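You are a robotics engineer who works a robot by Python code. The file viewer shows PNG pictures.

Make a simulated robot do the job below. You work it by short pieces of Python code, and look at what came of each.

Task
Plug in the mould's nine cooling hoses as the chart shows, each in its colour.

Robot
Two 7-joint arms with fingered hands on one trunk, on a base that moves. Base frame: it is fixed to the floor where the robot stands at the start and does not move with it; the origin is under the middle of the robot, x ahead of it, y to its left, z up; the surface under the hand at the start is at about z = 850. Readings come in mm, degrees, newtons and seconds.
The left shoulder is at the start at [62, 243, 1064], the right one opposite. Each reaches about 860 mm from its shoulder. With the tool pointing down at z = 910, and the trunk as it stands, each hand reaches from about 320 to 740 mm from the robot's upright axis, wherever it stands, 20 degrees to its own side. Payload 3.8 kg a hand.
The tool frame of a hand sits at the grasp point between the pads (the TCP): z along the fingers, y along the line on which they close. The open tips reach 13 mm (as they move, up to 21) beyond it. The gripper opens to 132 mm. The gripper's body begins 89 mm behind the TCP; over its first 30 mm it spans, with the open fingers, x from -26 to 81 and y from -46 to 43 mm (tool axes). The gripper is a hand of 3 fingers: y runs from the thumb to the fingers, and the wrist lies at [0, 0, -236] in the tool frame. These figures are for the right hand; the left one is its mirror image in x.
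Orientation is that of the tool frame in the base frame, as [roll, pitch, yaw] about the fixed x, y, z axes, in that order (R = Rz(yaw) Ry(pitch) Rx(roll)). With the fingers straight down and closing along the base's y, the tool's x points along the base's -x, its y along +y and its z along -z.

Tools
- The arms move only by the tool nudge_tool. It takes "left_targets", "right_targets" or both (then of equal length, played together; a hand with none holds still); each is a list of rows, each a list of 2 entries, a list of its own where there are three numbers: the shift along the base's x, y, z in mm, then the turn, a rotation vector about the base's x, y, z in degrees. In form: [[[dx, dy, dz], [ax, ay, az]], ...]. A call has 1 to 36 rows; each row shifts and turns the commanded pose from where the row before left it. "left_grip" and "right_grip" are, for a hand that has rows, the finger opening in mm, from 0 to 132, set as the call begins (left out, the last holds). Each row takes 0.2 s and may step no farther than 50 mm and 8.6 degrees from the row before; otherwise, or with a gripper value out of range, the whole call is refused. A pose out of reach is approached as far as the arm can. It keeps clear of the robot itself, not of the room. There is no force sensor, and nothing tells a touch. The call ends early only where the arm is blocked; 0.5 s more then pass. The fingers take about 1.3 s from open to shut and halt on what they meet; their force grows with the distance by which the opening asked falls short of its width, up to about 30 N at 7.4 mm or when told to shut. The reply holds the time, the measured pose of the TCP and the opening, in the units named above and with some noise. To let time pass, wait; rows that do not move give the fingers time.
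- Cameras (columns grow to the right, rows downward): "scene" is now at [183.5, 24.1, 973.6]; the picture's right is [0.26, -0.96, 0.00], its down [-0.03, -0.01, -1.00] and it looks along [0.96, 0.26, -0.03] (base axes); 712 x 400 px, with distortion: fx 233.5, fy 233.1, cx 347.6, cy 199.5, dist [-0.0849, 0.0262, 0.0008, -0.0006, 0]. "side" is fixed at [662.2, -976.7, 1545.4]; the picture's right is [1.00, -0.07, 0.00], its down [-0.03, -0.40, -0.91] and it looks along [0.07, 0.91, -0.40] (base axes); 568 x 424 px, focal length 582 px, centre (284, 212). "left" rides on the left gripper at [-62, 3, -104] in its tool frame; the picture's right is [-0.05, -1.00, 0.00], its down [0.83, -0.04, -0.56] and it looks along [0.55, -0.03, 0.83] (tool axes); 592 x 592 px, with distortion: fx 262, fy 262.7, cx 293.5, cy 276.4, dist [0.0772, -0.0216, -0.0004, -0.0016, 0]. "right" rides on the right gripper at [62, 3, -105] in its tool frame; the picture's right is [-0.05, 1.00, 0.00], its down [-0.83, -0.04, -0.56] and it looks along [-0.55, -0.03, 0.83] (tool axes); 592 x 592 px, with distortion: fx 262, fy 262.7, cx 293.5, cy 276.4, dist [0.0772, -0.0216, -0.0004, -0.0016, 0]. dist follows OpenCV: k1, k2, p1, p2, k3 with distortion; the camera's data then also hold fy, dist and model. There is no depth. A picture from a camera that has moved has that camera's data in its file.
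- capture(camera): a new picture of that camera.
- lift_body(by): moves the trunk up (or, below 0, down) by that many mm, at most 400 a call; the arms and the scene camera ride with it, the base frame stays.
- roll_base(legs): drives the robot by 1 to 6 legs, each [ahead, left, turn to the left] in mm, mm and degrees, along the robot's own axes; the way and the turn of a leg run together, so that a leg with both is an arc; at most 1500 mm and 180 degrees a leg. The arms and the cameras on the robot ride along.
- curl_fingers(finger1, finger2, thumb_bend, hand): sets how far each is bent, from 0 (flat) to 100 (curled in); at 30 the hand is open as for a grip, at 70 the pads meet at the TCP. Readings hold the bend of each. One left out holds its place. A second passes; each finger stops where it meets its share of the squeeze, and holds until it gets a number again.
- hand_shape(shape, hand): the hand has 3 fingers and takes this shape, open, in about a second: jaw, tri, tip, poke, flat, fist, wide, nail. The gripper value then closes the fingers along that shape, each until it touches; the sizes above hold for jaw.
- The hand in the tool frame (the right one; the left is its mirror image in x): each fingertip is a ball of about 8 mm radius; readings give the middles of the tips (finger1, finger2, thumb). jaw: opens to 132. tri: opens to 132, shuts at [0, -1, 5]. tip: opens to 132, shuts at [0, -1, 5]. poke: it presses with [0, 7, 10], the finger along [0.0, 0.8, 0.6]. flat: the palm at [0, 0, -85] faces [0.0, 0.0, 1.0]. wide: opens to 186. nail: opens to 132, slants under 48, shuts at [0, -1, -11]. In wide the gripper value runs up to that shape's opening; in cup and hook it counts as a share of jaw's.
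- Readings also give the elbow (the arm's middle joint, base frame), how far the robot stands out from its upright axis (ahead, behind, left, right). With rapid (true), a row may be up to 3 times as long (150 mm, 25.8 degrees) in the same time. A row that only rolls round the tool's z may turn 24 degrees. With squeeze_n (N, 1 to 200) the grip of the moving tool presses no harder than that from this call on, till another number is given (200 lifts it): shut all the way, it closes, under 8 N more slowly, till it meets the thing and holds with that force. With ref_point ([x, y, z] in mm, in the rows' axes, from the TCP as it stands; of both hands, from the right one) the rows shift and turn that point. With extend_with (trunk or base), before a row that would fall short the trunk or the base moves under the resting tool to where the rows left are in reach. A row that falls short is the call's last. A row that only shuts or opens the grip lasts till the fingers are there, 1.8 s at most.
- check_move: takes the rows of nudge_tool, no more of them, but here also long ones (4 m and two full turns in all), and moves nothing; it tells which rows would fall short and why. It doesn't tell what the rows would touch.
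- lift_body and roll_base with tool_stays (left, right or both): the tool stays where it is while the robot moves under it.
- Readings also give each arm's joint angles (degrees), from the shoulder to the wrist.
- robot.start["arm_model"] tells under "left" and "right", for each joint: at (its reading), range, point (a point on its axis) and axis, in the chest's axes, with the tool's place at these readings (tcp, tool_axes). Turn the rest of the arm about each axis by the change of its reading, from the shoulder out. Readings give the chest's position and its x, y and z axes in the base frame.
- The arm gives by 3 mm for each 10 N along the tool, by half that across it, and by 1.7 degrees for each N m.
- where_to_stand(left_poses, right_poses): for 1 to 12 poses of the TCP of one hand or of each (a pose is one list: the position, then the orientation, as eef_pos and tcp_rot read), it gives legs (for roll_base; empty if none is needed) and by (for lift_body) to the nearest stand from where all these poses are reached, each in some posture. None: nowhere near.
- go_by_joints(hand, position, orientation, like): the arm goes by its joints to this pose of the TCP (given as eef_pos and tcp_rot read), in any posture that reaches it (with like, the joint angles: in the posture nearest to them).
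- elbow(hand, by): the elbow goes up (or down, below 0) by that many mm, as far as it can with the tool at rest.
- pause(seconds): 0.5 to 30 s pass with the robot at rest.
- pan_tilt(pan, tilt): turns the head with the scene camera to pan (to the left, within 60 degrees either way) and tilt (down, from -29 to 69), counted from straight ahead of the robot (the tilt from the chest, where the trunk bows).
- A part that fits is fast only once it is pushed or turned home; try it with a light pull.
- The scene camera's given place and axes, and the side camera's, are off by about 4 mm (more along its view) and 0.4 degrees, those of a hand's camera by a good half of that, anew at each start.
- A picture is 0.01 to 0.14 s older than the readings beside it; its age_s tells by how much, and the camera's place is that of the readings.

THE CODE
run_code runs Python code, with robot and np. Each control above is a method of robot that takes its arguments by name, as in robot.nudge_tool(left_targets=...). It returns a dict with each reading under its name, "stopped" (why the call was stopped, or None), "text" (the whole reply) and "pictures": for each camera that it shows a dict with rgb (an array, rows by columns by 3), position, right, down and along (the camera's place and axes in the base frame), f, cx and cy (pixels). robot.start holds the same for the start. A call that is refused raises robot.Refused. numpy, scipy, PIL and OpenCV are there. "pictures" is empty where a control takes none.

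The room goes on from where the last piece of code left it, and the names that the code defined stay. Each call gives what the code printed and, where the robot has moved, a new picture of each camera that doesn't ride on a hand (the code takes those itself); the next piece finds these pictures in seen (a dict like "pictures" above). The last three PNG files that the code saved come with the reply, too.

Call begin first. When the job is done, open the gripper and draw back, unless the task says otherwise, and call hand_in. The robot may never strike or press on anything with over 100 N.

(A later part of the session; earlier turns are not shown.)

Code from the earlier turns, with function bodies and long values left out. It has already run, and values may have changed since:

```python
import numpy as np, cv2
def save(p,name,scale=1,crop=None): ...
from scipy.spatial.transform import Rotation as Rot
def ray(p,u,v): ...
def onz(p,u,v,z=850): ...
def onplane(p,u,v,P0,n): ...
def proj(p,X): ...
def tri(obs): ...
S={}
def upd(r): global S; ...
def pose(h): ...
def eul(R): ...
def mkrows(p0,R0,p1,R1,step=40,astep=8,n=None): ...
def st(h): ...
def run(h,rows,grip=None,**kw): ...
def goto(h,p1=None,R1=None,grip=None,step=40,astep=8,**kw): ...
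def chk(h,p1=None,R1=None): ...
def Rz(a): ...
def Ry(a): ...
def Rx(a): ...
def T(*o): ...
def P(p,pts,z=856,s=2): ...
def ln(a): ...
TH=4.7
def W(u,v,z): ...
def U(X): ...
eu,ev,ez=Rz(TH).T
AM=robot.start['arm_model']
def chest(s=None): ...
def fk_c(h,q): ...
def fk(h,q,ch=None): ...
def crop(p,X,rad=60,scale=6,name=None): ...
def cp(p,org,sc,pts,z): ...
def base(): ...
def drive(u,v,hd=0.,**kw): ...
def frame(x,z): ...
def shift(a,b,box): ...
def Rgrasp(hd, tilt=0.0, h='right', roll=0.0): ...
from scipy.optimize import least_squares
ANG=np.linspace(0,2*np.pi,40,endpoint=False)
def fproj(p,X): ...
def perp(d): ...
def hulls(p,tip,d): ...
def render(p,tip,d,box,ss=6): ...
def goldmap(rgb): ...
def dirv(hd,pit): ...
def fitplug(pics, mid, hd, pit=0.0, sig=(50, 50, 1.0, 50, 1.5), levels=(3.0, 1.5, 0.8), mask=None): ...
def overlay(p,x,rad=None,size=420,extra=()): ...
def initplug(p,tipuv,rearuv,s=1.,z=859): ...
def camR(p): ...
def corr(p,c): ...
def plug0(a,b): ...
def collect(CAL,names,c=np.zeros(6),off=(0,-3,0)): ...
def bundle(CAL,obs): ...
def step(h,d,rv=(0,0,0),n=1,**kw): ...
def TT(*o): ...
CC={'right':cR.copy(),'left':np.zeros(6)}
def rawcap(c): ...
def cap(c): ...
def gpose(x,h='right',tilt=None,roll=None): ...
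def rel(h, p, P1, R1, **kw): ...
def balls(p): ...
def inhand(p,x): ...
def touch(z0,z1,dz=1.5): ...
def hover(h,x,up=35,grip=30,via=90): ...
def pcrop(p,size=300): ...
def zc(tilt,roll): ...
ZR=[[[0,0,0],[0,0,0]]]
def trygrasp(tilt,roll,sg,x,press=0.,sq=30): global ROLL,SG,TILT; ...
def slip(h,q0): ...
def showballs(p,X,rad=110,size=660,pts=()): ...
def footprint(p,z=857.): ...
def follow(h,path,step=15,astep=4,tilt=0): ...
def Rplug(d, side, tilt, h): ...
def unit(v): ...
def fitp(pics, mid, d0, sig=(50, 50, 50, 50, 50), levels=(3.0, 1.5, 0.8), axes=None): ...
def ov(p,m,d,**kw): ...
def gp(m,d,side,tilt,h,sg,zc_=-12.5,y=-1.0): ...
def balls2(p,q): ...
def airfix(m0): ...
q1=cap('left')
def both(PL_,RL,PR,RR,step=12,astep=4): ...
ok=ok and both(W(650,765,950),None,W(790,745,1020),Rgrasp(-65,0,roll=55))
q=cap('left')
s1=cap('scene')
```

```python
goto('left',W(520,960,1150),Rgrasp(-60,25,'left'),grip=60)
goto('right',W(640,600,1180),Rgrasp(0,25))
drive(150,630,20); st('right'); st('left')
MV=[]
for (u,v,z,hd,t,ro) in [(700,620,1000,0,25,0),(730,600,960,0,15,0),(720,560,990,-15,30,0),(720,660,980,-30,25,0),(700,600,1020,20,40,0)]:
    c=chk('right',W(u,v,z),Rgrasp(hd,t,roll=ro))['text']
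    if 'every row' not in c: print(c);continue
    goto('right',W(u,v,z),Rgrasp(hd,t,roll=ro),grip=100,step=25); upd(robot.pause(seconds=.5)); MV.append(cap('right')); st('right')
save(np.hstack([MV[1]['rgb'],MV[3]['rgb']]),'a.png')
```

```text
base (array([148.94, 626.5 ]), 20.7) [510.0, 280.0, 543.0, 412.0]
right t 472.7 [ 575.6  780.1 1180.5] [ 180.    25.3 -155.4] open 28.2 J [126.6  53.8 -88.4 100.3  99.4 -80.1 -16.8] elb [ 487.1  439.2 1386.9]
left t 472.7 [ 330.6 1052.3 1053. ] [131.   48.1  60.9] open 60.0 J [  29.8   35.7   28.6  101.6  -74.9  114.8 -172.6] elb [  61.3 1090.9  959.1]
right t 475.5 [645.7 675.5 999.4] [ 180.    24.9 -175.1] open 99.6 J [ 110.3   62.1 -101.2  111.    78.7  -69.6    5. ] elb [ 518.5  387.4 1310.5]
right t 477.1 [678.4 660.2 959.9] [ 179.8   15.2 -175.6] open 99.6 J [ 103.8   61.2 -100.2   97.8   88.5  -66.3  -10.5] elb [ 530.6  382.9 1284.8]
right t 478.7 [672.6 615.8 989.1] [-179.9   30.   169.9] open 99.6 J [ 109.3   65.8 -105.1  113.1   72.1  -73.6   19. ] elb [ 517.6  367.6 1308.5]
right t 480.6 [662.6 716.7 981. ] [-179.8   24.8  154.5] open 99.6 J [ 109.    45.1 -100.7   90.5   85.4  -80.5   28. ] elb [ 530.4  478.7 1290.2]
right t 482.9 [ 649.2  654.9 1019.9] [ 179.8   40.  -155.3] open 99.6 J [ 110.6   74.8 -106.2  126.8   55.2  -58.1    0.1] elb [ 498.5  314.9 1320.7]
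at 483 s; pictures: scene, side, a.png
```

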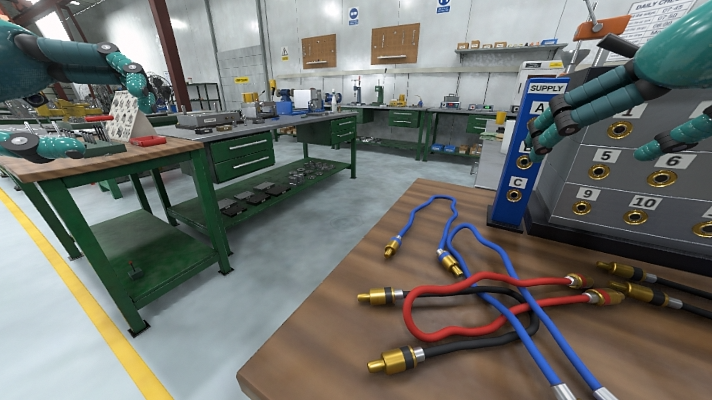

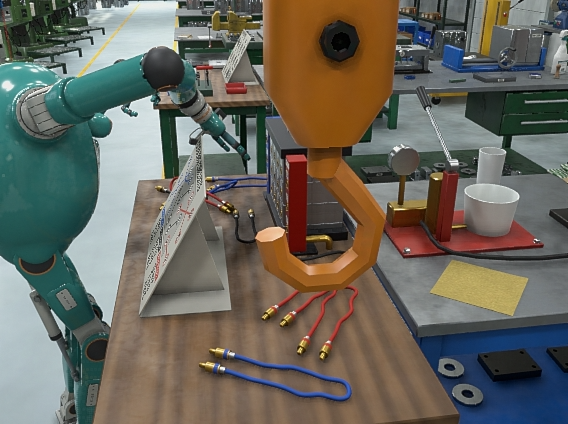

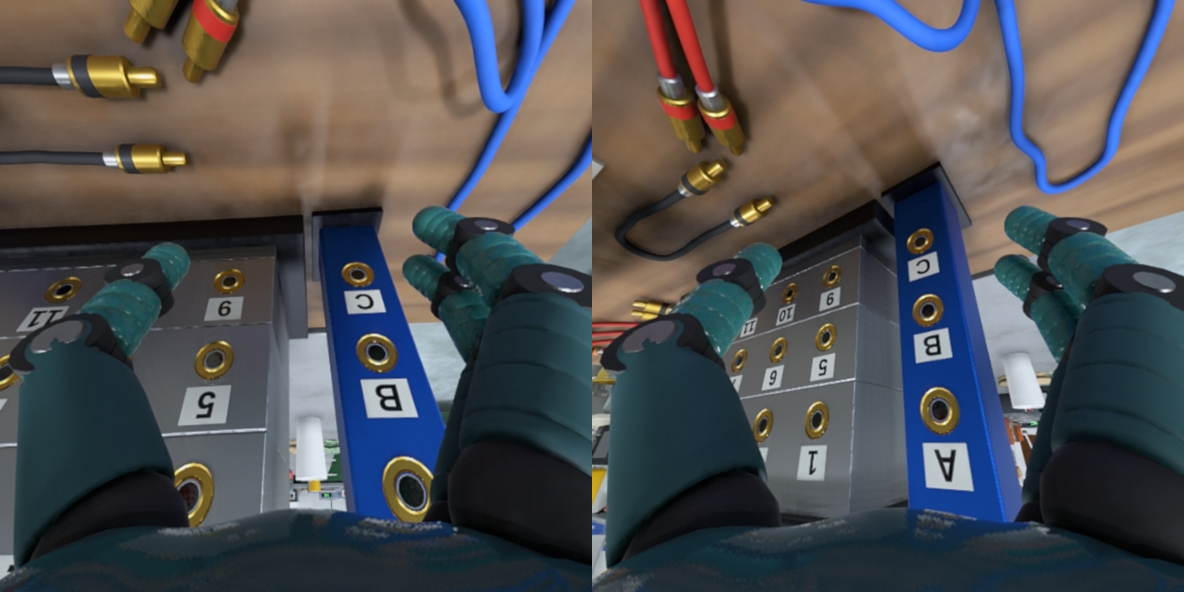

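```python
def goto(h,p1=None,R1=None,grip=None,step=40,astep=8,**kw):
    p0,R0=pose(h)
    if p1 is None: p1=p0
    if R1 is None: R1=R0
    r=run(h,mkrows(p0,R0,p1,R1,step,astep),grip,**kw)
    p,R=pose(h);e=np.linalg.norm(p-p1);a=np.degrees(Rot.from_matrix(R@R1.T).magnitude())
    if e>5 or a>2: print('!! SHORT',h,round(e,1),round(a,1),S[h+'_joint angles'])
    return r
GRID={'A':(185,2),'B':(185,1),'C':(185,0),'D':(-185,2),'E':(-185,1),'F':(-185,0)}
for i in range(12): GRID[str(i+1)]=(90-60*(i%4),2-i//4)
MO=np.array([792.,459.5,911.,0.])  # u, v of centre, z of bottom row, yaw offset
def sock(n,mo=None):
    mo=MO if mo is None else mo;g=GRID[n]
    return W(mo[0],mo[1],mo[2])+Rz(TH+mo[3])@np.array([0,g[0],60.*g[1]])
from scipy import ndimage as ndi
def rect(p,X,half=20,res=0.25):
    t=np.arange(-half,half+res/2,res);A,B=np.meshgrid(t,t)
    Pts=X+(-A[...,None])*ev+(-B[...,None])*ez
    uv=fproj(p,Pts.reshape(-1,3)).reshape(*A.shape,2).astype(np.float32)
    return cv2.remap(p['rgb'],uv[...,0],uv[...,1],cv2.INTER_CUBIC,borderValue=(0,120,100)),t
def findring(p,n,X=None,dbg=None,half=21):
    X=sock(n) if X is None else X;w=X-p['position']
    if w@p['along']<40: return None
    uv=fproj(p,X)
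    if uv.min()<15 or uv[0]>p['rgb'].shape[1]-15 or uv[1]>p['rgb'].shape[0]-15 or np.degrees(np.arccos(unit(w)@p['along']))>60: return None
    im,t=rect(p,X,half);f=cv2.GaussianBlur(im.astype(np.float32),(0,0),1.2)
    R,G_,B=f[...,0],f[...,1],f[...,2]
    y=(G_-B)/(G_+B+15) if n in 'DEF' else (R-B)/(R+B+15)
    teal=((G_-R)/(G_+R+10)>0.10)&(B<G_*1.35)
    rr=np.hypot(*np.meshgrid(t,t));k=((rr>7.5)&(rr<11.5)).astype(np.float32);k=k/k.sum();k2=((rr>13)&(rr<14.5)).astype(np.float32);k-=k2/k2.sum()
    sc_=cv2.filter2D(np.where(teal,0,y).astype(np.float32),-1,k,borderType=cv2.BORDER_REPLICATE);sc_[rr>half-13]=-9
    j,i=np.unravel_index(sc_.argmax(),sc_.shape);c=np.array([t[i],t[j]])
    th=np.linspace(0,2*np.pi,72,endpoint=False);rs=np.arange(9,15.01,.25);sh=np.array([-(w@ev),-w[2]])/(w@eu)
    for it in range(3):
        pts=c+rs[None,:,None]*np.stack([np.cos(th),np.sin(th)],1)[:,None,:];ij=(pts+half)/.25
        sm=lambda a: ndi.map_coordinates(a.astype(np.float32),[ij[...,1],ij[...,0]],order=1,mode='nearest')
        Y=sm(y);lum=sm((R+G_+B)/3);tl=sm(teal).max(1)>0.1
        ins=Y[:,:6].mean(1);out=Y[:,-4:].mean(1)
        num=sm((G_-B) if n in 'DEF' else (R-B));ni=num[:,3:9].mean(1);no=num[:,-4:].mean(1)
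        g=-np.gradient(Y,axis=1);g=np.clip(g-0.5*g.max(1,keepdims=True),0,None);r=(g*rs).sum(1)/(g.sum(1)+1e-9)
        bg=np.median(out[~tl]) if (~tl).any() else 0
        ok=(~tl)&(ins-out>0.1)&(np.abs(out-bg)<0.2)
        if ok.sum()<26: return None
        E=c+r[:,None]*np.stack([np.cos(th),np.sin(th)],1)
        def fr(q):
            D=E[ok]-q[:2];L=np.linalg.norm(D,axis=1);return np.concatenate([(L-q[2]-0.5*np.abs(D@sh)/L)/.25,[(q[2]-11.9)/.12]])
        s=least_squares(fr,[*c,12.],loss='cauchy');c=s.x[:2]
    inl=np.abs(s.fun[:-1])<2
    if inl.sum()<24: return None
    if dbg is not None:
        d=cv2.resize(im,None,fx=1,fy=1)
        for e in E[ok][inl]: cv2.circle(d,tuple(np.round((e+half)/.25).astype(int)),1,(0,255,0),-1)
        cv2.drawMarker(d,tuple(np.round((c+half)/.25).astype(int)),(255,0,255),0,10);cv2.putText(d,n,(2,14),0,.5,(255,255,255),1);dbg.append(d)
    Xf=X-c[0]*ev-c[1]*ez
    return dict(n=n,X=Xf,uv=fproj(p,Xf),r=s.x[2],k=int(inl.sum()))
def tiles(l,w=8):
    l=l+[np.zeros_like(l[0])]*(-len(l)%w if len(l)>w else 0);return np.vstack([np.hstack(l[i:i+w]) for i in range(0,len(l),w)])
dbg=[];OB=[]
for i,p in enumerate(MV):
    for n in GRID:
        f=findring(p,n,dbg=dbg)
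        if f: OB.append((i,f));print(i,n,U(f['X']-sock(n))[1:],round(f['r'],2),f['k'],end=' | ')
    print()
save(tiles(dbg),'a.png')
```

```text
0 A [0.41 3.21] 11.64 70 | 0 B [0.2  2.89] 11.88 62 | 0 C [-0.39  2.16] 12.13 50 | 0 1 [0.98 4.63] 10.91 64 | 0 5 [0.36 4.71] 10.89 59 | 0 7 [1.75 6.11] 10.83 40 | 0 9 [0.05 5.  ] 10.0 46 | 0 10 [-0.18  2.87] 11.35 31 | 0 11 [0.46 5.65] 10.64 60 | 0 12 [1.54 6.44] 10.57 55 | 
1 A [0.78 5.16] 11.55 37 | 1 B [0.41 4.87] 11.66 71 | 1 C [0.18 4.2 ] 11.94 67 | 1 1 [1.48 5.77] 10.89 32 | 1 5 [0.8  6.26] 11.03 69 | 1 9 [0.3  6.27] 10.78 53 | 1 11 [1.72 7.47] 10.86 62 | 
2 C [1.85 0.22] 11.86 52 | 2 E [0.91 2.14] 11.74 26 | 2 F [1.82 4.51] 12.02 36 | 2 1 [1.58 3.23] 11.06 65 | 2 2 [1.82 3.61] 10.85 63 | 2 3 [2.98 3.83] 10.16 43 | 2 5 [1.27 3.02] 10.96 57 | 2 6 [1.23 3.37] 10.91 58 | 2 7 [1.36 3.62] 10.85 46 | 2 9 [0.79 2.7 ] 10.36 44 | 2 10 [0.49 2.75] 10.58 42 | 2 11 [1.11 3.23] 9.81 28 | 
3 A [0.9  4.09] 11.52 69 | 3 B [0.64 4.11] 11.75 72 | 3 C [0.22 3.73] 12.08 56 | 3 1 [2.63 4.92] 10.6 59 | 3 2 [3.73 4.95] 10.62 43 | 3 5 [1.89 5.42] 10.67 55 | 3 6 [2.91 5.52] 10.66 62 | 3 7 [4.1  5.68] 10.6 56 | 3 9 [0.73 5.16] 10.65 55 | 3 10 [1.73 5.24] 10.62 51 | 
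4 A [-0.27  2.77] 11.78 64 | 4 B [-0.78  2.18] 11.82 60 | 4 C [-1.1   1.65] 11.99 58 | 4 1 [-0.65  4.41] 11.05 67 | 4 5 [-1.21  4.17] 11.07 46 | 4 6 [-1.11  4.82] 11.12 60 | 4 9 [-1.37  4.14] 10.46 40 | 4 10 [-1.67  4.81] 10.94 57 |
at 483 s; pictures: a.png
```

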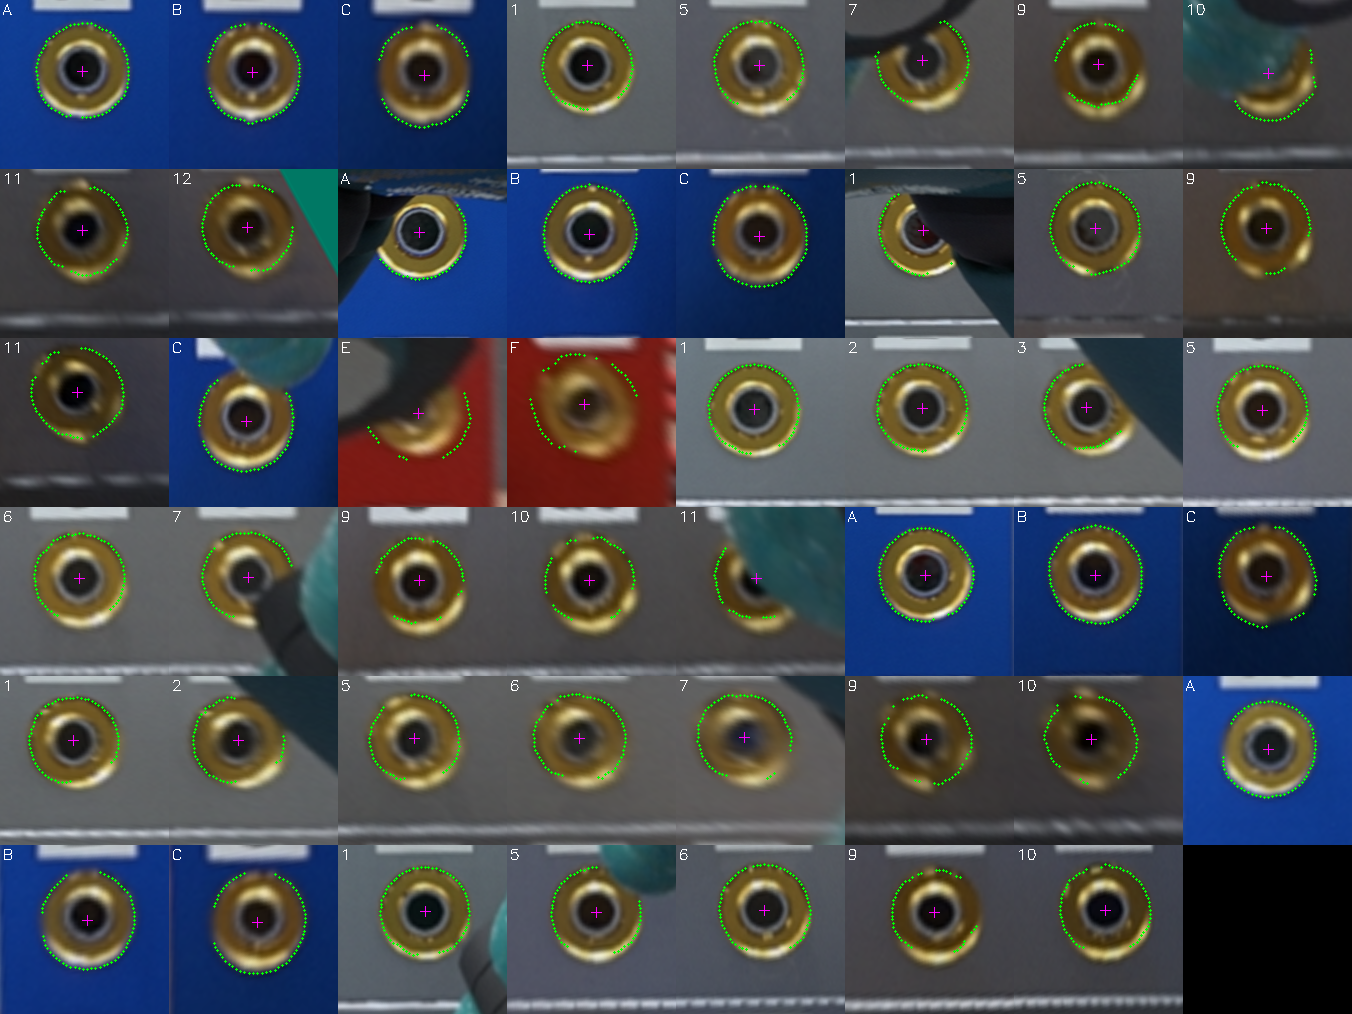

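```python
def findring(p,n,X=None,dbg=None,half=21,maxang=62):
    X=sock(n) if X is None else X;w=X-p['position']
    if w@p['along']<40: return None
    uv=fproj(p,X)
    if uv.min()<15 or uv[0]>p['rgb'].shape[1]-15 or uv[1]>p['rgb'].shape[0]-15 or np.degrees(np.arccos(unit(w)@p['along']))>60: return None
    if np.degrees(np.arccos(unit(w)@eu))>maxang: return None
    im,t=rect(p,X,half);f=cv2.GaussianBlur(im.astype(np.float32),(0,0),1.0)
    R,G_,B=f[...,0],f[...,1],f[...,2];lum=(R+G_+B)/3
    y=np.clip((G_-B)/(G_+B+15),0,.4)*(R>G_)
    teal=((G_-R)/(G_+R+10)>0.12)&(B<G_*1.35)&(lum>35)
    rr=np.hypot(*np.meshgrid(t,t));nk=lambda m:m.astype(np.float32)/m.sum()
    flt=lambda a,k:cv2.filter2D(a.astype(np.float32),-1,k,borderType=cv2.BORDER_REPLICATE)
    sc_=flt(y,nk((rr>7)&(rr<10.5))-nk(rr<4.5))/0.3+flt(np.log(lum+10),nk((rr>5)&(rr<8))-nk(rr<3.5));sc_[rr>half-11]=-9
    j,i=np.unravel_index(sc_.argmax(),sc_.shape);c=np.array([t[i],t[j]])
    if sc_.max()<0.9: return None
    th=np.linspace(0,2*np.pi,48,endpoint=False);rs=np.arange(2.5,5.76,.125);cs=np.stack([np.cos(th),np.sin(th)],1)
    for it in range(3):
        ij=(c+rs[None,:,None]*cs[:,None,:]+half)/.25
        sm=lambda a,ij=ij: ndi.map_coordinates(a.astype(np.float32),[ij[...,1],ij[...,0]],order=1,mode='nearest')
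        L=sm(lum);tl=sm(teal,(c+np.array([6,7.5,9.])[None,:,None]*cs[:,None,:]+half)/.25).max(1)>0.1
        gy=sm(y,(c+np.array([8,9.,10])[None,:,None]*cs[:,None,:]+half)/.25).max(1)
        lo=np.median(L[:,0]);hi=np.percentile(L.max(1),30);thr=(lo+hi)/2
        k=(L>thr).argmax(1);ok=(k>0)&~tl&(gy>0.1)
        if ok.sum()<30 or hi-lo<8: return None
        kk=np.clip(k,1,None);a=L[np.arange(48),kk-1];b=L[np.arange(48),kk];r=rs[kk-1]+.125*np.clip((thr-a)/(b-a+1e-6),0,1)
        E=c+r[:,None]*cs
        s=least_squares(lambda q:(np.linalg.norm(E[ok]-q[:2],axis=1)-q[2])/.25,[*c,4.3],loss='cauchy');c=s.x[:2]
    inl=np.abs(s.fun)<2
    if inl.sum()<26 or not 3.3<s.x[2]<5.3: return None
    if dbg is not None:
        d=im.copy()
        for e in E[ok][inl]: d[tuple(np.round((e[::-1]+half)/.25).astype(int))]=(0,255,0)
        cv2.drawMarker(d,tuple(np.round((c+half)/.25).astype(int)),(255,0,255),0,10);cv2.putText(d,n,(2,14),0,.5,(255,255,255),1);dbg.append(d)
    Xf=X-c[0]*ev-c[1]*ez
    return dict(n=n,X=Xf,uv=fproj(p,Xf),r=s.x[2],k=int(inl.sum()))
dbg=[];OB=[]
for i,p in enumerate(MV):
    for n in GRID:
        f=findring(p,n,dbg=dbg)
        if f: OB.append((i,f));print(i,n,U(f['X']-sock(n))[1:],round(f['r'],2),f['k'],end=' | ')
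    print()
save(tiles(dbg,10),'a.png',0.75)
def move_cam(p,q):
    r=dict(p);R2=Rot.from_rotvec(np.radians(q[3:6])).as_matrix()@camR(p);r['position']=p['position']+q[:3];r['right'],r['down'],r['along']=R2.T;return r
def gridfit(PV,OB,free=False):
    nv=len(PV)
    def f(x):
        mo=x[:4];cams=[move_cam(corr(p,x[4:10]),x[12+6*i:18+6*i]) for i,p in enumerate(PV)]
        def sk(n): return sock(n,mo)+(eu*x[10]+np.sign(GRID[n][0])*ev*x[11] if n in 'ABCDEF' else 0)
        r=[(fproj(cams[i],sk(o['n']))-o['uv'])/.25 for i,o in OB]
        return np.concatenate([np.ravel(r),x[4:7]/1.5,x[7:10]/.3,x[10:12]/3,(x[12:].reshape(-1,6)/[.7,.7,.7,.15,.15,.15]).ravel()])
    s=least_squares(f,np.concatenate([MO,np.zeros(8+6*nv)]),loss='soft_l1');sd_=np.sqrt(np.diag(np.linalg.inv(s.jac.T@s.jac)))
    print('MO',s.x[:4],sd_[:4],'cam',s.x[4:10],sd_[4:10],'manif',s.x[10:12],sd_[10:12],'rms',np.sqrt(np.mean(s.fun[:2*len(OB)]**2))*.25);print(s.x[12:].reshape(-1,6))
    return s.x
xg=gridfit(MV,OB)
```

```text
0 A [0.49 3.95] 4.51 48 | 0 B [0.1  3.79] 4.37 48 | 0 C [-0.28  3.31] 4.26 48 | 0 1 [1.03 4.64] 4.53 48 | 0 5 [0.45 4.65] 4.51 48 | 0 7 [1.7  5.87] 4.34 39 | 0 9 [-0.2   4.36] 4.22 48 | 0 11 [0.81 5.76] 4.13 48 | 0 12 [1.71 6.53] 4.14 48 | 
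1 A [0.5  5.55] 4.73 40 | 1 B [0.32 5.64] 4.62 48 | 1 C [0.1  5.31] 4.37 48 | 1 5 [1.05 6.3 ] 4.76 48 | 1 9 [0.4  6.31] 4.47 48 | 1 11 [2.11 7.81] 4.26 48 | 
2 C [1.77 1.49] 4.53 48 | 2 1 [1.68 3.34] 4.76 48 | 2 2 [1.88 3.5 ] 4.55 48 | 2 3 [2.23 3.71] 4.39 43 | 2 5 [1.27 3.  ] 4.54 48 | 2 6 [1.17 3.32] 4.47 48 | 2 7 [1.34 3.57] 4.31 39 | 2 9 [0.88 2.08] 4.37 48 | 2 10 [0.53 2.53] 4.24 48 | 
3 A [1.29 4.62] 4.58 48 | 3 B [0.89 4.95] 4.39 48 | 3 C [0.37 4.83] 4.29 48 | 3 1 [2.68 4.78] 4.36 48 | 3 2 [3.97 4.87] 4.12 48 | 3 5 [1.98 5.2 ] 4.18 48 | 3 6 [3.02 5.44] 4.15 48 | 3 9 [1.46 5.08] 3.95 46 | 3 10 [2.11 5.75] 3.77 47 | 
4 A [-0.68  3.53] 4.38 48 | 4 B [-0.98  3.29] 4.3 48 | 4 C [-1.28  2.78] 4.19 48 | 4 1 [-0.61  4.47] 4.61 48 | 4 5 [-1.1  4.4] 4.51 48 | 4 6 [-0.97  5.04] 4.6 48 | 4 9 [-1.67  4.09] 4.38 48 | 4 10 [-1.61  4.93] 4.46 48 | 
MO [794.61 458.98 915.9    0.21] [1.33 1.18 1.51 0.27] cam [-0.54 -0.03  1.86 -0.47  0.    0.39] [1.14 1.28 1.35 0.11 0.22 0.15] manif [ 0.2  -0.21] [0.25 0.12] rms 0.06926652032867027
[[-0.13  0.03  0.2   0.03 -0.02 -0.04]
 [-0.18 -0.15 -0.62 -0.    0.06 -0.02]
 [ 0.91 -0.65  0.34 -0.02 -0.18  0.02]
 [-0.4   0.3  -0.04  0.05  0.01  0.06]
 [ 0.1   0.36  0.   -0.   -0.01 -0.05]]
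at 483 s; pictures: a.png
```

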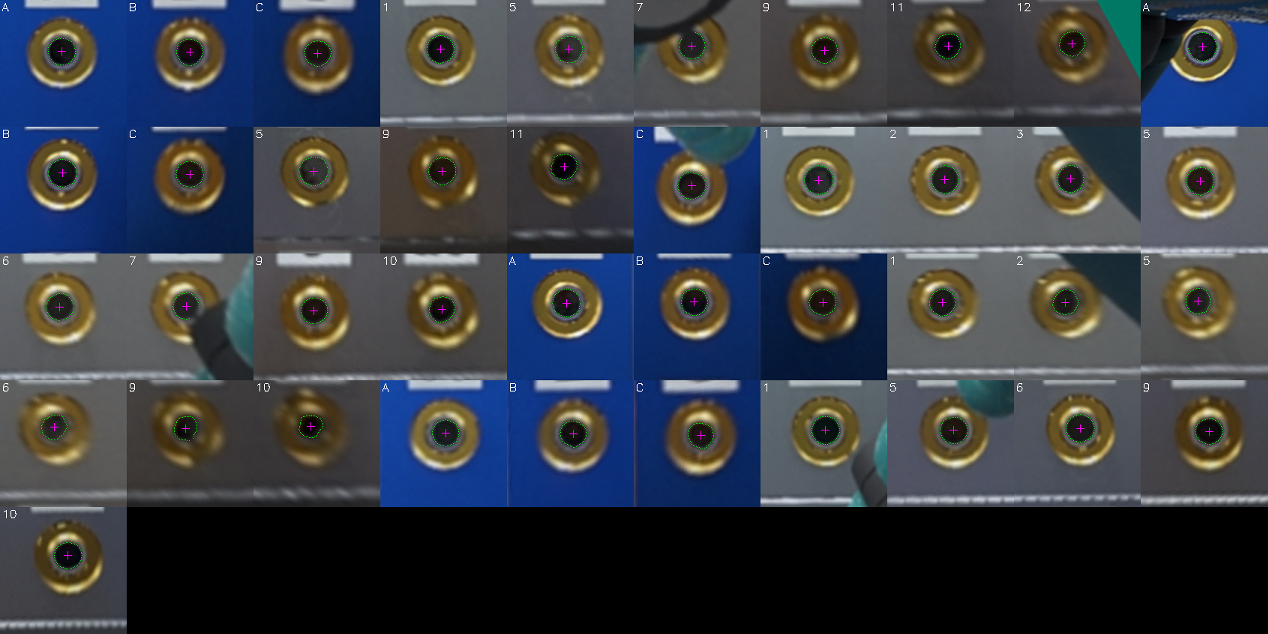

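```python
CC['right']=np.array([-1.9,0.0,3.0,-0.32,-0.05,0.09])
MO=np.array([794.,459.3,915.5,0.2])
goto('right',W(640,560,1150),Rgrasp(0,25))
def gbj(h,P,R,like=None):
    kw={} if like is None else dict(like=[float(a) for a in like])
    r=upd(robot.go_by_joints(hand=h,position=[float(a) for a in P],orientation=eul(R),**kw)); st(h)
gbj('left',W(480,1020,1120),Rgrasp(-50,30,'left'),[-30,125,40,95,-50,70,60])
LV=[]
for (u,v,z,hd,t) in [(670,790,990,-50,35),(690,720,990,-25,30),(700,660,1000,0,25),(700,700,980,-40,15),(660,700,1010,-20,45)]:
    c=chk('left',W(u,v,z),Rgrasp(hd,t,'left'))['text']
    if 'every row' not in c: print(c);continue
    goto('left',W(u,v,z),Rgrasp(hd,t,'left'),grip=120,step=30); upd(robot.pause(seconds=.5)); LV.append(cap('left')); st('left')
dbg=[];OBL=[]
for i,p in enumerate(LV):
    for n in GRID:
        f=findring(p,n,dbg=dbg)
        if f: OBL.append((i,f));print(i,n,U(f['X']-sock(n))[1:],end=' | ')
    print()
xl=gridfit(LV,OBL); save(LV[0],'a.png',1.3)
```

```text
left t 488.9 [ 394.7 1056.1 1119.9] [-180.   -29.8  -45.2] open 60.0 J [-30.7 134.   41.1  98.7 -30.3  58.3  36.4] elb [  15.3 1119.  1366.4]
left hand would fall short: row 2, 3, 4 (row 2: joint 1, 2 at its end (1 is at the shoulder); short by 15.0 mm and 0.0 degrees; another posture of the arm reaches the last pose; with extend_with the robot looks for a place from which the rows are in reach)
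left fingertips at the last pose, as now bent (base frame): [[568.0, 823.0, 985.0], [582.0, 809.0, 999.0], [629.0, 871.0, 993.0]]
left hand would fall short: row 2, 3, 4 (row 2: joint 1, 2 at its end (1 is at the shoulder); short by 43.0 mm and 3.0 degrees; another posture of the arm reaches the last pose; with extend_with the robot looks for a place from which the rows are in reach)
left fingertips at the last pose, as now bent (base frame): [[605.0, 742.0, 986.0], [624.0, 735.0, 999.0], [641.0, 811.0, 993.0]]
left hand would fall short: row 2, 3, 4, 5 (row 2: joint 1, 2 at its end (1 is at the shoulder); short by 24.0 mm and 2.0 degrees; the last pose is in reach with the trunk moved by -50.0 mm; with extend_with the robot looks for a place from which the rows are in reach)
left fingertips at the last pose, as now bent (base frame): [[635.0, 676.0, 997.0], [656.0, 678.0, 1008.0], [639.0, 754.0, 1004.0]]
left hand would fall short: row 2, 3, 4, 5 (row 2: joint 1, 2 at its end (1 is at the shoulder); short by 36.0 mm and 2.0 degrees; another posture of the arm reaches the last pose; with extend_with the robot looks for a place from which the rows are in reach)
left fingertips at the last pose, as now bent (base frame): [[608.0, 731.0, 979.0], [627.0, 718.0, 986.0], [662.0, 787.0, 984.0]]
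left hand would fall short: row 2, 3, 4 (row 2: joint 1, 2 at its end (1 is at the shoulder); short by 5.0 mm and 0.0 degrees; another posture of the arm reaches the last pose; with extend_with the robot looks for a place from which the rows are in reach)
left fingertips at the last pose, as now bent (base frame): [[581.0, 717.0, 1003.0], [596.0, 713.0, 1021.0], [608.0, 790.0, 1013.0]]
Traceback (most recent call last):
  File "code68", line 20, in <module>
    xl=gridfit(LV,OBL); save(LV[0],'a.png',1.3)
  File "code67", line 53, in gridfit
    s=least_squares(f,np.concatenate([MO,np.zeros(8+6*nv)]),loss='soft_l1');sd_=np.sqrt(np.diag(np.linalg.inv(s.jac.T@s.jac)))
                                                                                                ~~~~~~~~~~~~~^^^^^^^^^^^^^^^
numpy.linalg.LinAlgError: Singular matrix
at 489 s; pictures: scene, side
```

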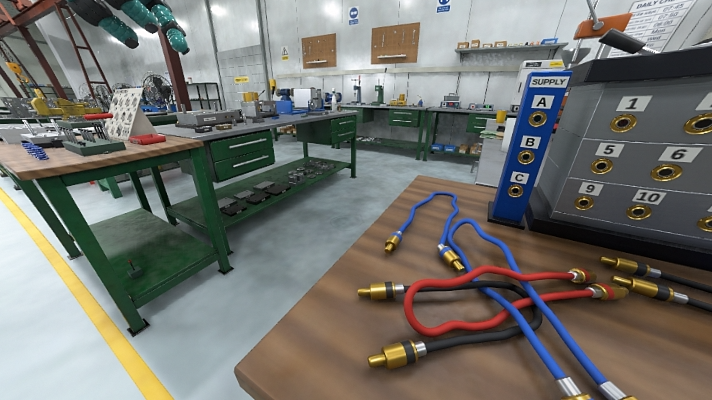

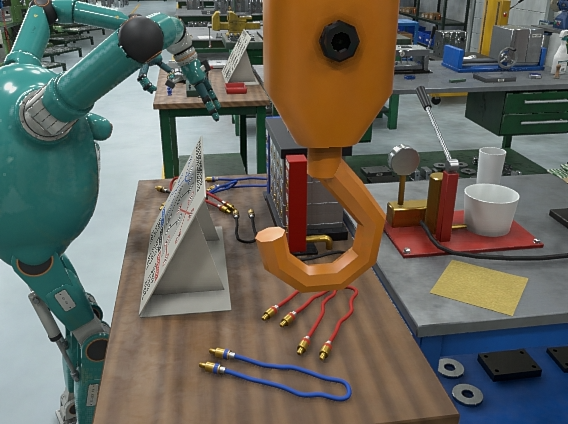

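```python
import itertools
qr=np.array([110,62,-101,111,79,-70,5.]);pr_,Rr_,ptr,_=fk_c('right',qr);Mi=np.diag([1,-1,1])
best=[]
for sg in itertools.product([1,-1],repeat=4):
    q=qr*np.array([1,1,sg[0],1,sg[1],sg[2],sg[3]]);pl_,Rl_,ptl,_=fk_c('left',q)
    best.append((np.linalg.norm(ptl-ptr@Mi)+np.linalg.norm(pl_-Mi@pr_),sg,np.round(Rl_.T@Mi@Rr_,2).tolist()))
for b in sorted(best)[:3]: print(b)
def ik(h,P,R,q0,w=0.02):
    rg=np.array(AM[h]['range']);q0=np.array(q0,float)
    def f(q):
        p,Rq,_,_=fk(h,q);return np.concatenate([p-P,Rot.from_matrix(Rq@R.T).as_rotvec(degrees=True)*3,(q-q0)*w])
    s=least_squares(f,np.clip(q0,rg[:,0]+2.1,rg[:,1]-2.1),bounds=(rg[:,0]+2,rg[:,1]-2));return s.x,np.linalg.norm(s.fun[:6]),fk(h,s.x)[2][3]
sg=sorted(best)[0][1];ql=qr*np.array([1,1,sg[0],1,sg[1],sg[2],sg[3]])
for P_,R_ in [(W(480,1020,1120),Rgrasp(-50,30,'left')),(W(690,790,950),Rgrasp(-50,35,'left')),(W(700,660,1000),Rgrasp(0,25,'left'))]:
    q,e,el=ik('left',P_,R_,ql);print(q,e,U(el))
```

```text
(np.float64(0.4329657794628586), (1, 1, 1, 1), [[-1.0, 0.0, 0.0], [0.0, 1.0, -0.0], [0.0, 0.0, 1.0]])
(np.float64(0.4352945392984749), (1, 1, 1, -1), [[-0.98, 0.17, 0.0], [0.17, 0.98, -0.0], [0.0, 0.0, 1.0]])
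(np.float64(104.46161098484828), (1, -1, -1, 1), [[0.93, 0.13, -0.35], [0.12, -0.99, -0.05], [0.35, -0.01, 0.94]])
[  99.51   92.79  -76.22  107.12  125.86  -69.36 -125.89] 0.03464021018186457 [ 112.19 1168.24 1293.31]
[  89.31   40.18  -77.03   81.2    97.39  -49.15 -104.61] 0.043116132513932884 [ 354.15 1056.38 1178.67]
[113.88  14.25 -89.83  70.47  86.23 -65.21 -26.72] 0.021932357353955705 [ 412.86  887.3  1266.57]
at 489 s; pictures: none, as the robot has not moved
```

```python
goto('left',W(440,1100,1200),Rgrasp(-20,30,'left'))
q,e,el=ik('left',W(440,1100,1200),Rgrasp(-20,30,'left'),ql);print(q,e)
gbj('left',W(440,1100,1200),Rgrasp(-20,30,'left'),q)
LV=[]
for (u,v,z,hd,t) in [(670,790,990,-50,35),(690,720,990,-25,30),(700,660,1000,0,25),(700,700,980,-40,15),(660,700,1010,-20,45)]:
    c=chk('left',W(u,v,z),Rgrasp(hd,t,'left'))['text']
    if 'every row' not in c: print(c[:250]);continue
    goto('left',W(u,v,z),Rgrasp(hd,t,'left'),grip=120,step=30); upd(robot.pause(seconds=.5)); LV.append(cap('left')); st('left')
dbg=[];OBL=[]
for i,p in enumerate(LV):
    for n in GRID:
        f=findring(p,n,dbg=dbg)
        if f: OBL.append((i,f));print(i,n,U(f['X']-sock(n))[1:],end=' | ')
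    print()
if LV: xl=gridfit(LV,OBL); save(LV[0],'a.png',1.3)
```

```text
[ 119.09  104.39  -86.23  106.7   120.33  -76.08 -101.03] 0.026704059764687385
left t 496.0 [ 347.3 1132.8 1200.8] [179.9 -30.1 -15.4] open 60.0 J [ 106.1  102.8  -75.2  105.8  119.9  -76.1 -101.1] elb [ -50.  1158.1 1308.3]
left t 500.6 [604.1 842.2 988.8] [-179.6  -35.   -45.4] open 120.2 J [  93.9   43.6  -81.8   85.9  102.1  -47.4 -102.2] elb [ 251.3 1088.1 1221.4]
left t 502.4 [629.6 772.4 989.3] [179.7 -30.3 -19.9] open 120.2 J [106.5  29.9 -92.   84.1  86.8 -48.9 -53.7] elb [ 300.4 1008.5 1266.1]
left hand would fall short: row 2 (row 2: the arm would meet the other arm; short by 6.0 mm and 2.0 degrees; the last pose is in reach with the trunk moved by -50.0 mm; with extend_with the robot looks for a place from which the rows are in reach)
le
left t 504.0 [640.  757.4 978.2] [-179.7  -15.   -35.6] open 120.2 J [105.7  15.9 -86.8  56.7 104.  -67.6 -89.9] elb [ 330.2  939.4 1240.8]
left t 505.9 [ 599.3  751.5 1012.5] [179.7 -44.8 -15.3] open 120.2 J [106.9  35.4 -93.6 104.8  54.7 -46.2 -17.1] elb [ 287.7 1033.4 1277.6]
0 A [ 0.46 -4.11] | 0 B [ 0.12 -3.51] | 0 C [ 0.13 -3.  ] | 
1 A [ 1.28 -3.32] | 1 B [ 1.27 -2.81] | 1 C [ 1.17 -2.02] | 1 1 [ 2.53 -3.8 ] | 1 5 [ 2.47 -2.87] | 1 9 [ 2.13 -2.26] | 
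2 B [-0.55 -3.44] | 2 C [-0.76 -3.34] | 2 5 [ 0.11 -3.89] | 2 6 [ 0.37 -4.07] | 2 9 [-0.03 -3.86] | 
3 A [ 0.23 -2.72] | 3 B [ 0.3  -2.01] | 3 C [ 0.3  -1.38] | 3 D [ 4.35 -3.86] | 3 1 [ 1.35 -3.06] | 3 2 [ 2.12 -3.22] | 3 5 [ 1.33 -2.3 ] | 3 9 [ 1.47 -1.74] | 3 10 [ 2.02 -1.78] | 
MO [795.33 459.11 913.58   0.19] [2.02 1.63 1.64 0.26] cam [ 0.07 -0.2  -1.93 -0.28  0.06 -0.04] [1.35 1.29 1.72 0.15 0.23 0.13] manif [ 0.01 -0.02] [0.31 0.32] rms 0.06857558689773521
[[-0.01  0.18  0.14  0.02 -0.05  0.03]
 [-0.06 -0.52 -0.04 -0.01 -0.01 -0.06]
 [ 0.31  0.31  0.14  0.   -0.08  0.05]
 [-0.22 -0.04 -0.25 -0.05  0.06 -0.03]]
at 506 s; pictures: scene, side, a.png
```

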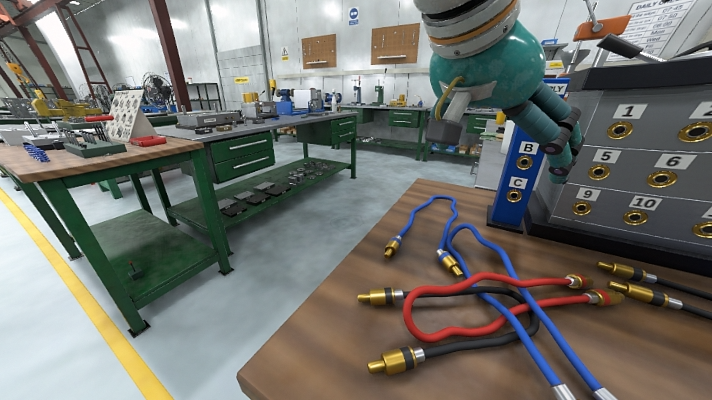

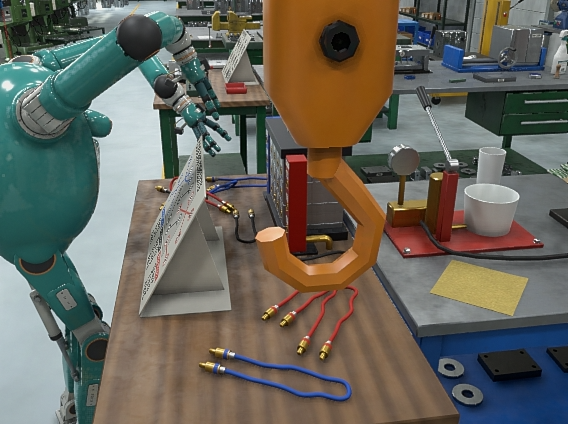

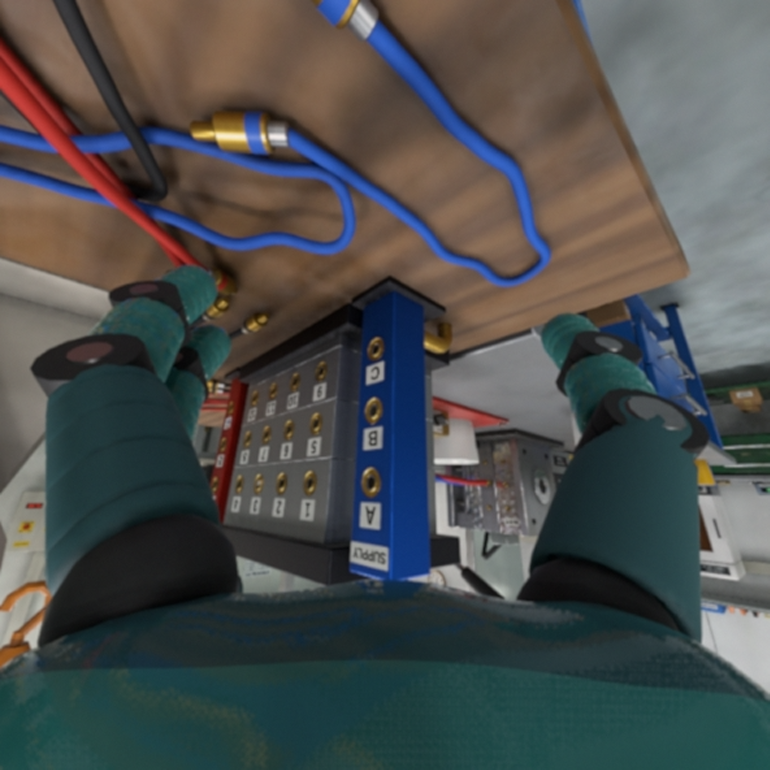

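```python
CC['left']=np.array([-0.9,1.9,-3.0,-0.28,0.06,-0.04])
goto('left',W(560,900,1100),Rgrasp(-30,35,'left')); goto('left',W(460,1120,1120),Rgrasp(-50,35,'left'))
def hdg(d): return float(np.degrees(np.arctan2(d[1],d[0]))-TH)
def fit_table(p,m,d,z=859.3,sz=.1,sp=.4):
    m=np.array(m,float);m[2]=z;d=unit([d[0],d[1],0]) if sp<1 else d
    return fitp([p],m,d,sig=(30,30,sz,30,sp))
def tpose(h,m,d,tilt,roll,sg,dz=0.):
    d=unit([d[0],d[1],0]);R=Rgrasp(hdg(d),tilt,h,roll*(1 if h=='right' else -1));c=m-(sg-30)*d;c[2]=859.3
    P=c-R@np.array([0,-1.0,-11.]);P[2]=zc(tilt,roll)+dz;return P,R
def turnto(h,P,hd1,tilt,roll=0,hd0=None,**kw):
    # go to heading hd1 (unwrapped) from hd0 by way of steps under 150 degrees
    p0,R0=pose(h)
    if hd0 is None: return goto(h,P,Rgrasp(hd1,tilt,h,roll),**kw)
    n=int(np.ceil(abs(hd1-hd0)/120))
    for i in range(1,n+1): goto(h,p0+(P-p0)*i/n,Rgrasp(hd0+(hd1-hd0)*i/n,tilt,h,roll),**kw)
PK={}
def approach(h,m,d,tilt=10,roll=5,sg=35,grip=28,via=70):
    P,R=tpose(h,m,d,tilt,roll,sg)
    goto(h,P+[0,0,via],R,grip=40);p=cap(h);m,d,e=fit_table(p,m,d);print('hi',U(m),round(hdg(d),1),round(e,2));t=[ov(p,m,d,size=330)]
    P,R=tpose(h,m,d,tilt,roll,sg);rel(h,p,P+[0,0,24],R,grip=grip,step=20)
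    p=cap(h);m,d,e=fit_table(p,m,d);print('lo',U(m),round(hdg(d),1),round(e,2));t.append(ov(p,m,d,size=330,rad=95,extra=footprint(p)))
    PK.update(h=h,m=m,d=d,tilt=tilt,roll=roll,sg=sg,p=p);return t
def grab(sq=22,lift=25,press=0.7,dz=0.):
    h,m,d,p=PK['h'],PK['m'],PK['d'],PK['p'];a=(PK['tilt'],PK['roll'],PK['sg'])
    P,R=tpose(h,m,d,*a,dz=1.5+dz);rel(h,p,P,R,step=8)
    p=cap(h);m2,d2,e=fit_table(p,m,d);print('at',U(m2),round(hdg(d2),1),round(e,2),'z',p['tp'][2].round(1),p['rp'][2])
    if np.linalg.norm(m2-m)<7: m,d=m2,d2
    t=[ov(p,m,d,size=330,rad=75)];P,R=tpose(h,m,d,*a,dz=-press+dz);p['tp'][2]=(p['tp'][2]+p['rp'][2])/2;rel(h,p,P,R)
    run(h,ZR,grip=0,squeeze_n=12);upd(robot.pause(seconds=1.5));t.append(pcrop(cap(h),330));print('z',pose(h)[0][2],S[h+'_opening'],S[h+'_fingertips'])
    step(h,[0,0,lift],n=max(2,int(lift/8)));run(h,ZR,grip=0,squeeze_n=sq);upd(robot.pause(seconds=1));q=cap(h);t.append(pcrop(q,330));print(S[h+'_opening'],S[h+'_fingertips'])
    PK.update(q=q,m=m,d=d);return t
def init2(p,tipuv,rearuv,s=1.,z=859.3):
    a=onz(p,tipuv[0]/s,tipuv[1]/s,z);b=onz(p,rearuv[0]/s,rearuv[1]/s,z);d=unit(a-b);return (a+b)/2-3.5*d,d
m,d=init2(seen['scene'],(387,256),(398,235));print(U(m),hdg(d))
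turnto('right',W(620,760,1020),-185,10,hd0=0,grip=40); st('right')
save(np.hstack(approach('right',m,d)),'a.png'); st('right')
```

```text
[630.17 803.69 859.3 ] -175.69130818546824
!! SHORT right 5.5 0.5 [123.5, 48.5, -104.9, 87.8, 120.5, -86.1, 77.6]
right t 515.9 [ 554.4  807.3 1020.2] [-179.8   10.2   -0.4] open 40.2 J [ 122.2   34.4 -115.8   73.9  140.4  -71.3  159.6] elb [ 490.5  538.8 1348.4]
hi [625.75 801.4  859.22] -179.4 0.66
lo [626.36 801.7  859.08] -179.5 0.54
right t 518.9 [561.3 848.7 873.7] [175.1   9.5   4.5] open 27.7 J [ 106.5   14.6 -118.9   50.6  136.5  -71.   151.5] elb [ 480.4  625.4 1229.3]
at 519 s; pictures: scene, side, a.png
```

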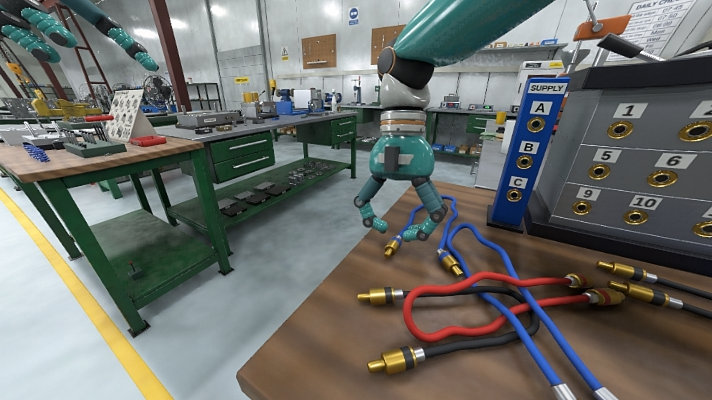

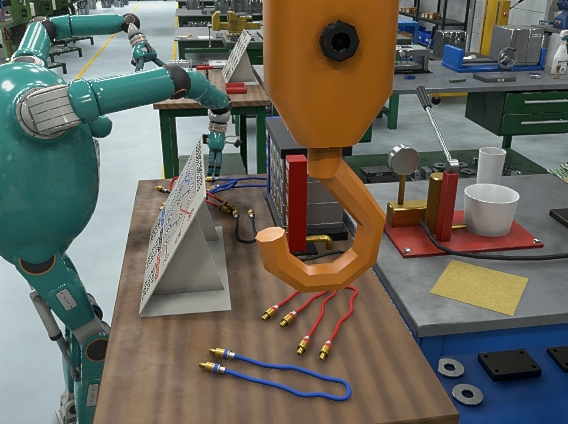

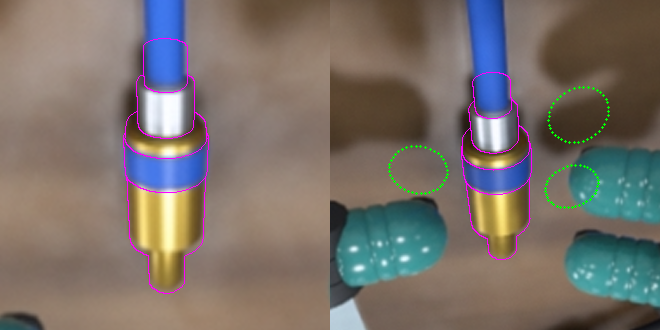

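```python
t=grab(sq=25); qref=PK['q']
for (u,v,z,hd) in [(625,785,1030,-175),(630,760,1040,-130),(650,730,1040,-80),(680,700,1030,-35),(710,670,990,-5)]:
    goto('right',W(u,v,z),Rgrasp(hd,10),step=15,astep=5)
    q,sh,cc=slip('right',qref); print(z,S['right_opening'],sh,round(cc,2))
    if np.abs(sh).max()>4: break
t.append(pcrop(q,330)); save(np.hstack(t),'a.png'); st('right')
```

```text
at [626.15 802.28 859.02] -179.7 0.46 z 851.0 851.9
z 847.8 11.5 [[11.4, 11.5, -10.6], [-11.5, 13.2, -11.0], [0.6, -16.0, -13.2]]
9.6 [[12.5, 10.8, -11.8], [-11.6, 12.3, -11.2], [0.6, -14.7, -13.5]]
1030 9.6 [ 0.13 -0.3 ] 0.9
1040 9.5 [-0.25 -0.47] 0.98
1040 9.5 [-0.01 -0.7 ] 0.94
1030 9.5 [ 0.11 -0.7 ] 0.9
990 9.5 [ 0.26 -0.67] 0.9
right t 537.1 [651.  725.4 989.6] [-179.8   10.1  179.4] open 9.5 J [ 108.8   49.9 -100.7   87.5  100.2  -71.1   -7.5] elb [ 527.6  447.2 1301.8]
at 537 s; pictures: scene, side, a.png
```

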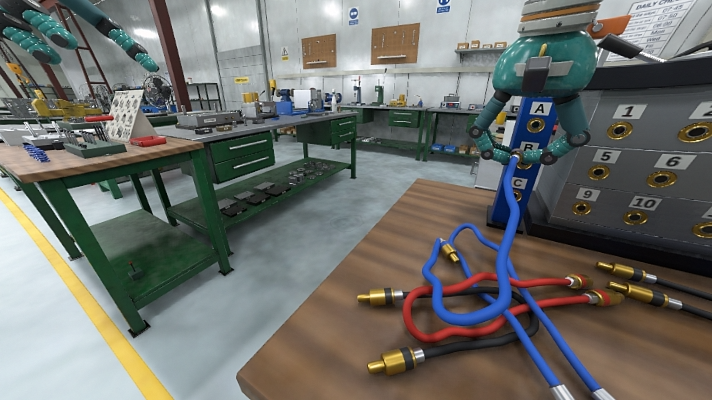

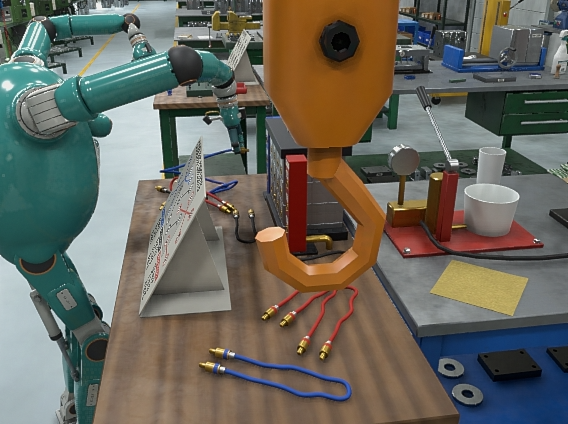

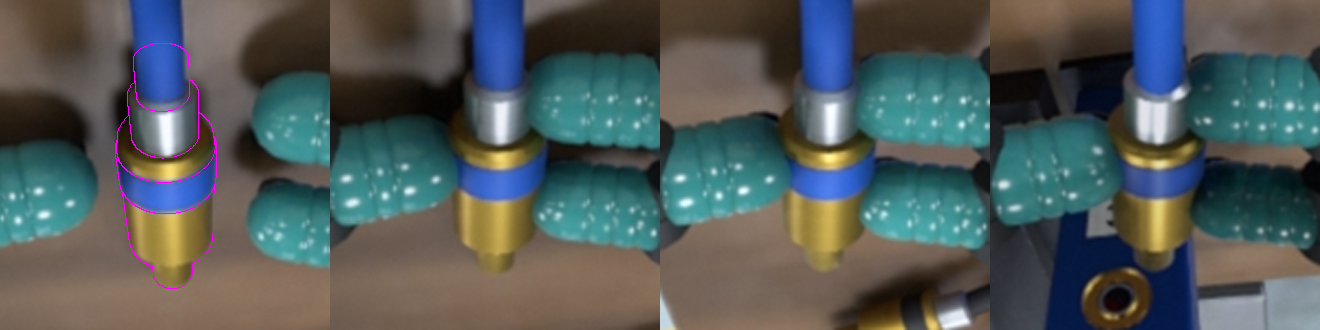

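```python
def register(p,names=None,dbg=None,sp=1.2,sr=.18):
    obs=[f for f in (findring(p,n,dbg=dbg) for n in (names or GRID)) if f]
    def f(q): 
        c=move_cam(p,q);return np.concatenate([np.ravel([(fproj(c,sock(o['n']))-o['uv'])/.2 for o in obs]),q[:3]/sp,q[3:]/sr])
    s=least_squares(f,np.zeros(6),loss='soft_l1');c=move_cam(p,s.x)
    c['reg']=([o['n'] for o in obs],s.x,float(np.abs(s.fun[:-6]).max()*.2) if obs else 0)
    if 'tp' in p:
        D=Rot.from_rotvec(np.radians(s.x[3:])).as_matrix();c['tR']=D@p['tR'];c['tp']=c['position']+D@(p['tp']-p['position'])
    return c
def ringmask(p,r=13.5):
    M=np.ones(p['rgb'].shape[:2],np.uint8)
    for n in GRID:
        X=sock(n)-eu
        if (X-p['position'])@p['along']<30 or unit(X-p['position'])@p['along']<.5: continue
        cv2.fillConvexPoly(M,np.round(fproj(p,X+r*(np.outer(np.cos(ANG),ev)+np.outer(np.sin(ANG),ez)))).astype(np.int32),0)
    p['mask']=M.astype(np.float32);return p
IH={}
def ih0(h,tilt=10): 
    sx=-1 if h=='right' else 1;t=np.radians(tilt);d=np.array([sx*np.cos(t),0,np.sin(t)]);IH[h]=(np.array([0,-1,-10.5])+5*d,d)
def plugw(p,h): m,d=IH[h];return p['tp']+p['tR']@m,p['tR']@d
def aim(h,n,gap,roll=0.,off=(0,0),pitch=0.):
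    # tool pose that puts the plug's tip `gap` mm in front of socket n, on its axis
    m,d=IH[h];ax=Rz(TH+MO[3])@Ry(-pitch)@[1,0,0];up=Rot.from_rotvec(ax*np.radians(roll)).apply(ez);up=unit(up-ax*(up@ax))
    s=np.array([0,0,-1.]);s=unit(s-d*(s@d));R=np.stack([ax,up,np.cross(ax,up)],1)@np.stack([d,s,np.cross(d,s)],1).T
    tip=sock(n)-gap*eu+off[0]*ev+off[1]*ez;return tip-R@(m+30*d),R
ih0('right')
P,R=aim('right','C',25); goto('right',P,R,step=15); st('right')
Po,Ro=W(680,800,950),Rgrasp(-52,35,'left'); print(chk('left',Po,Ro)['text'][:200])
goto('left',W(620,880,1030),Ro,grip=120); goto('left',Po,Ro,step=20); upd(robot.pause(seconds=.6))
a=ringmask(register(cap('right')));b=ringmask(register(cap('left')));print(a['reg'],b['reg'])
m,d=plugw(a,'right')
m1,d1,e1=fitp([a],m,d,sig=(2,2,2,10,10),levels=(1.5,.8));m2,d2,e2=fitp([a,b],m,d,sig=(5,5,5,10,10),levels=(1.5,.8))
for mm,dd in ((m,d),(m1,d1),(m2,d2)): print(U(mm+30*dd-sock('C')),np.degrees(U(dd)[1:]),a['tR'].T@(mm-a['tp']))
def rings(ns): return [sock(n)+r*(np.outer(np.cos(ANG),ev)+np.outer(np.sin(ANG),ez)) for n in ns for r in (4.5,)]
save(np.hstack([ov(a,m2,d2,rad=75,size=600,extra=rings('CB')),ov(b,m2,d2,rad=50,size=600,extra=rings('CB'))]),'a.png')
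```

```text
right t 539.4 [682.8 703.6 904.1] [-179.8   10.2 -175. ] open 9.5 J [ 100.1   49.2 -103.3   83.4   95.   -62.8  -16.2] elb [ 540.3  444.7 1249.8]
every row is in reach
left fingertips at the last pose, as now bent (base frame): [[560.0, 812.0, 940.0], [573.0, 797.0, 954.0], [666.0, 898.0, 948.0]]
!! SHORT left 5.1 0.3 [99.5, 41.2, -97.2, 80.7, 118.5, -36.9, -115.5]
(['B', 'C', '10'], array([ 0.15, -0.53,  0.73,  0.1 , -0.03,  0.01]), 0.08899292834774997) (['A', 'B'], array([ 0.46, -0.03,  1.01, -0.06, -0.09,  0.04]), 0.06291764624006646)
[-22.61   0.91  -0.3 ] [0.38 0.13] [-4.92 -1.   -9.63]
[-20.85  -0.87  -7.58] [-1.93 -8.01] [-6.43 -1.57 -6.29]
[-21.06  -0.87  -7.43] [-1.93 -8.07] [-6.26 -1.57 -6.51]
at 544 s; pictures: scene, side, a.png
```

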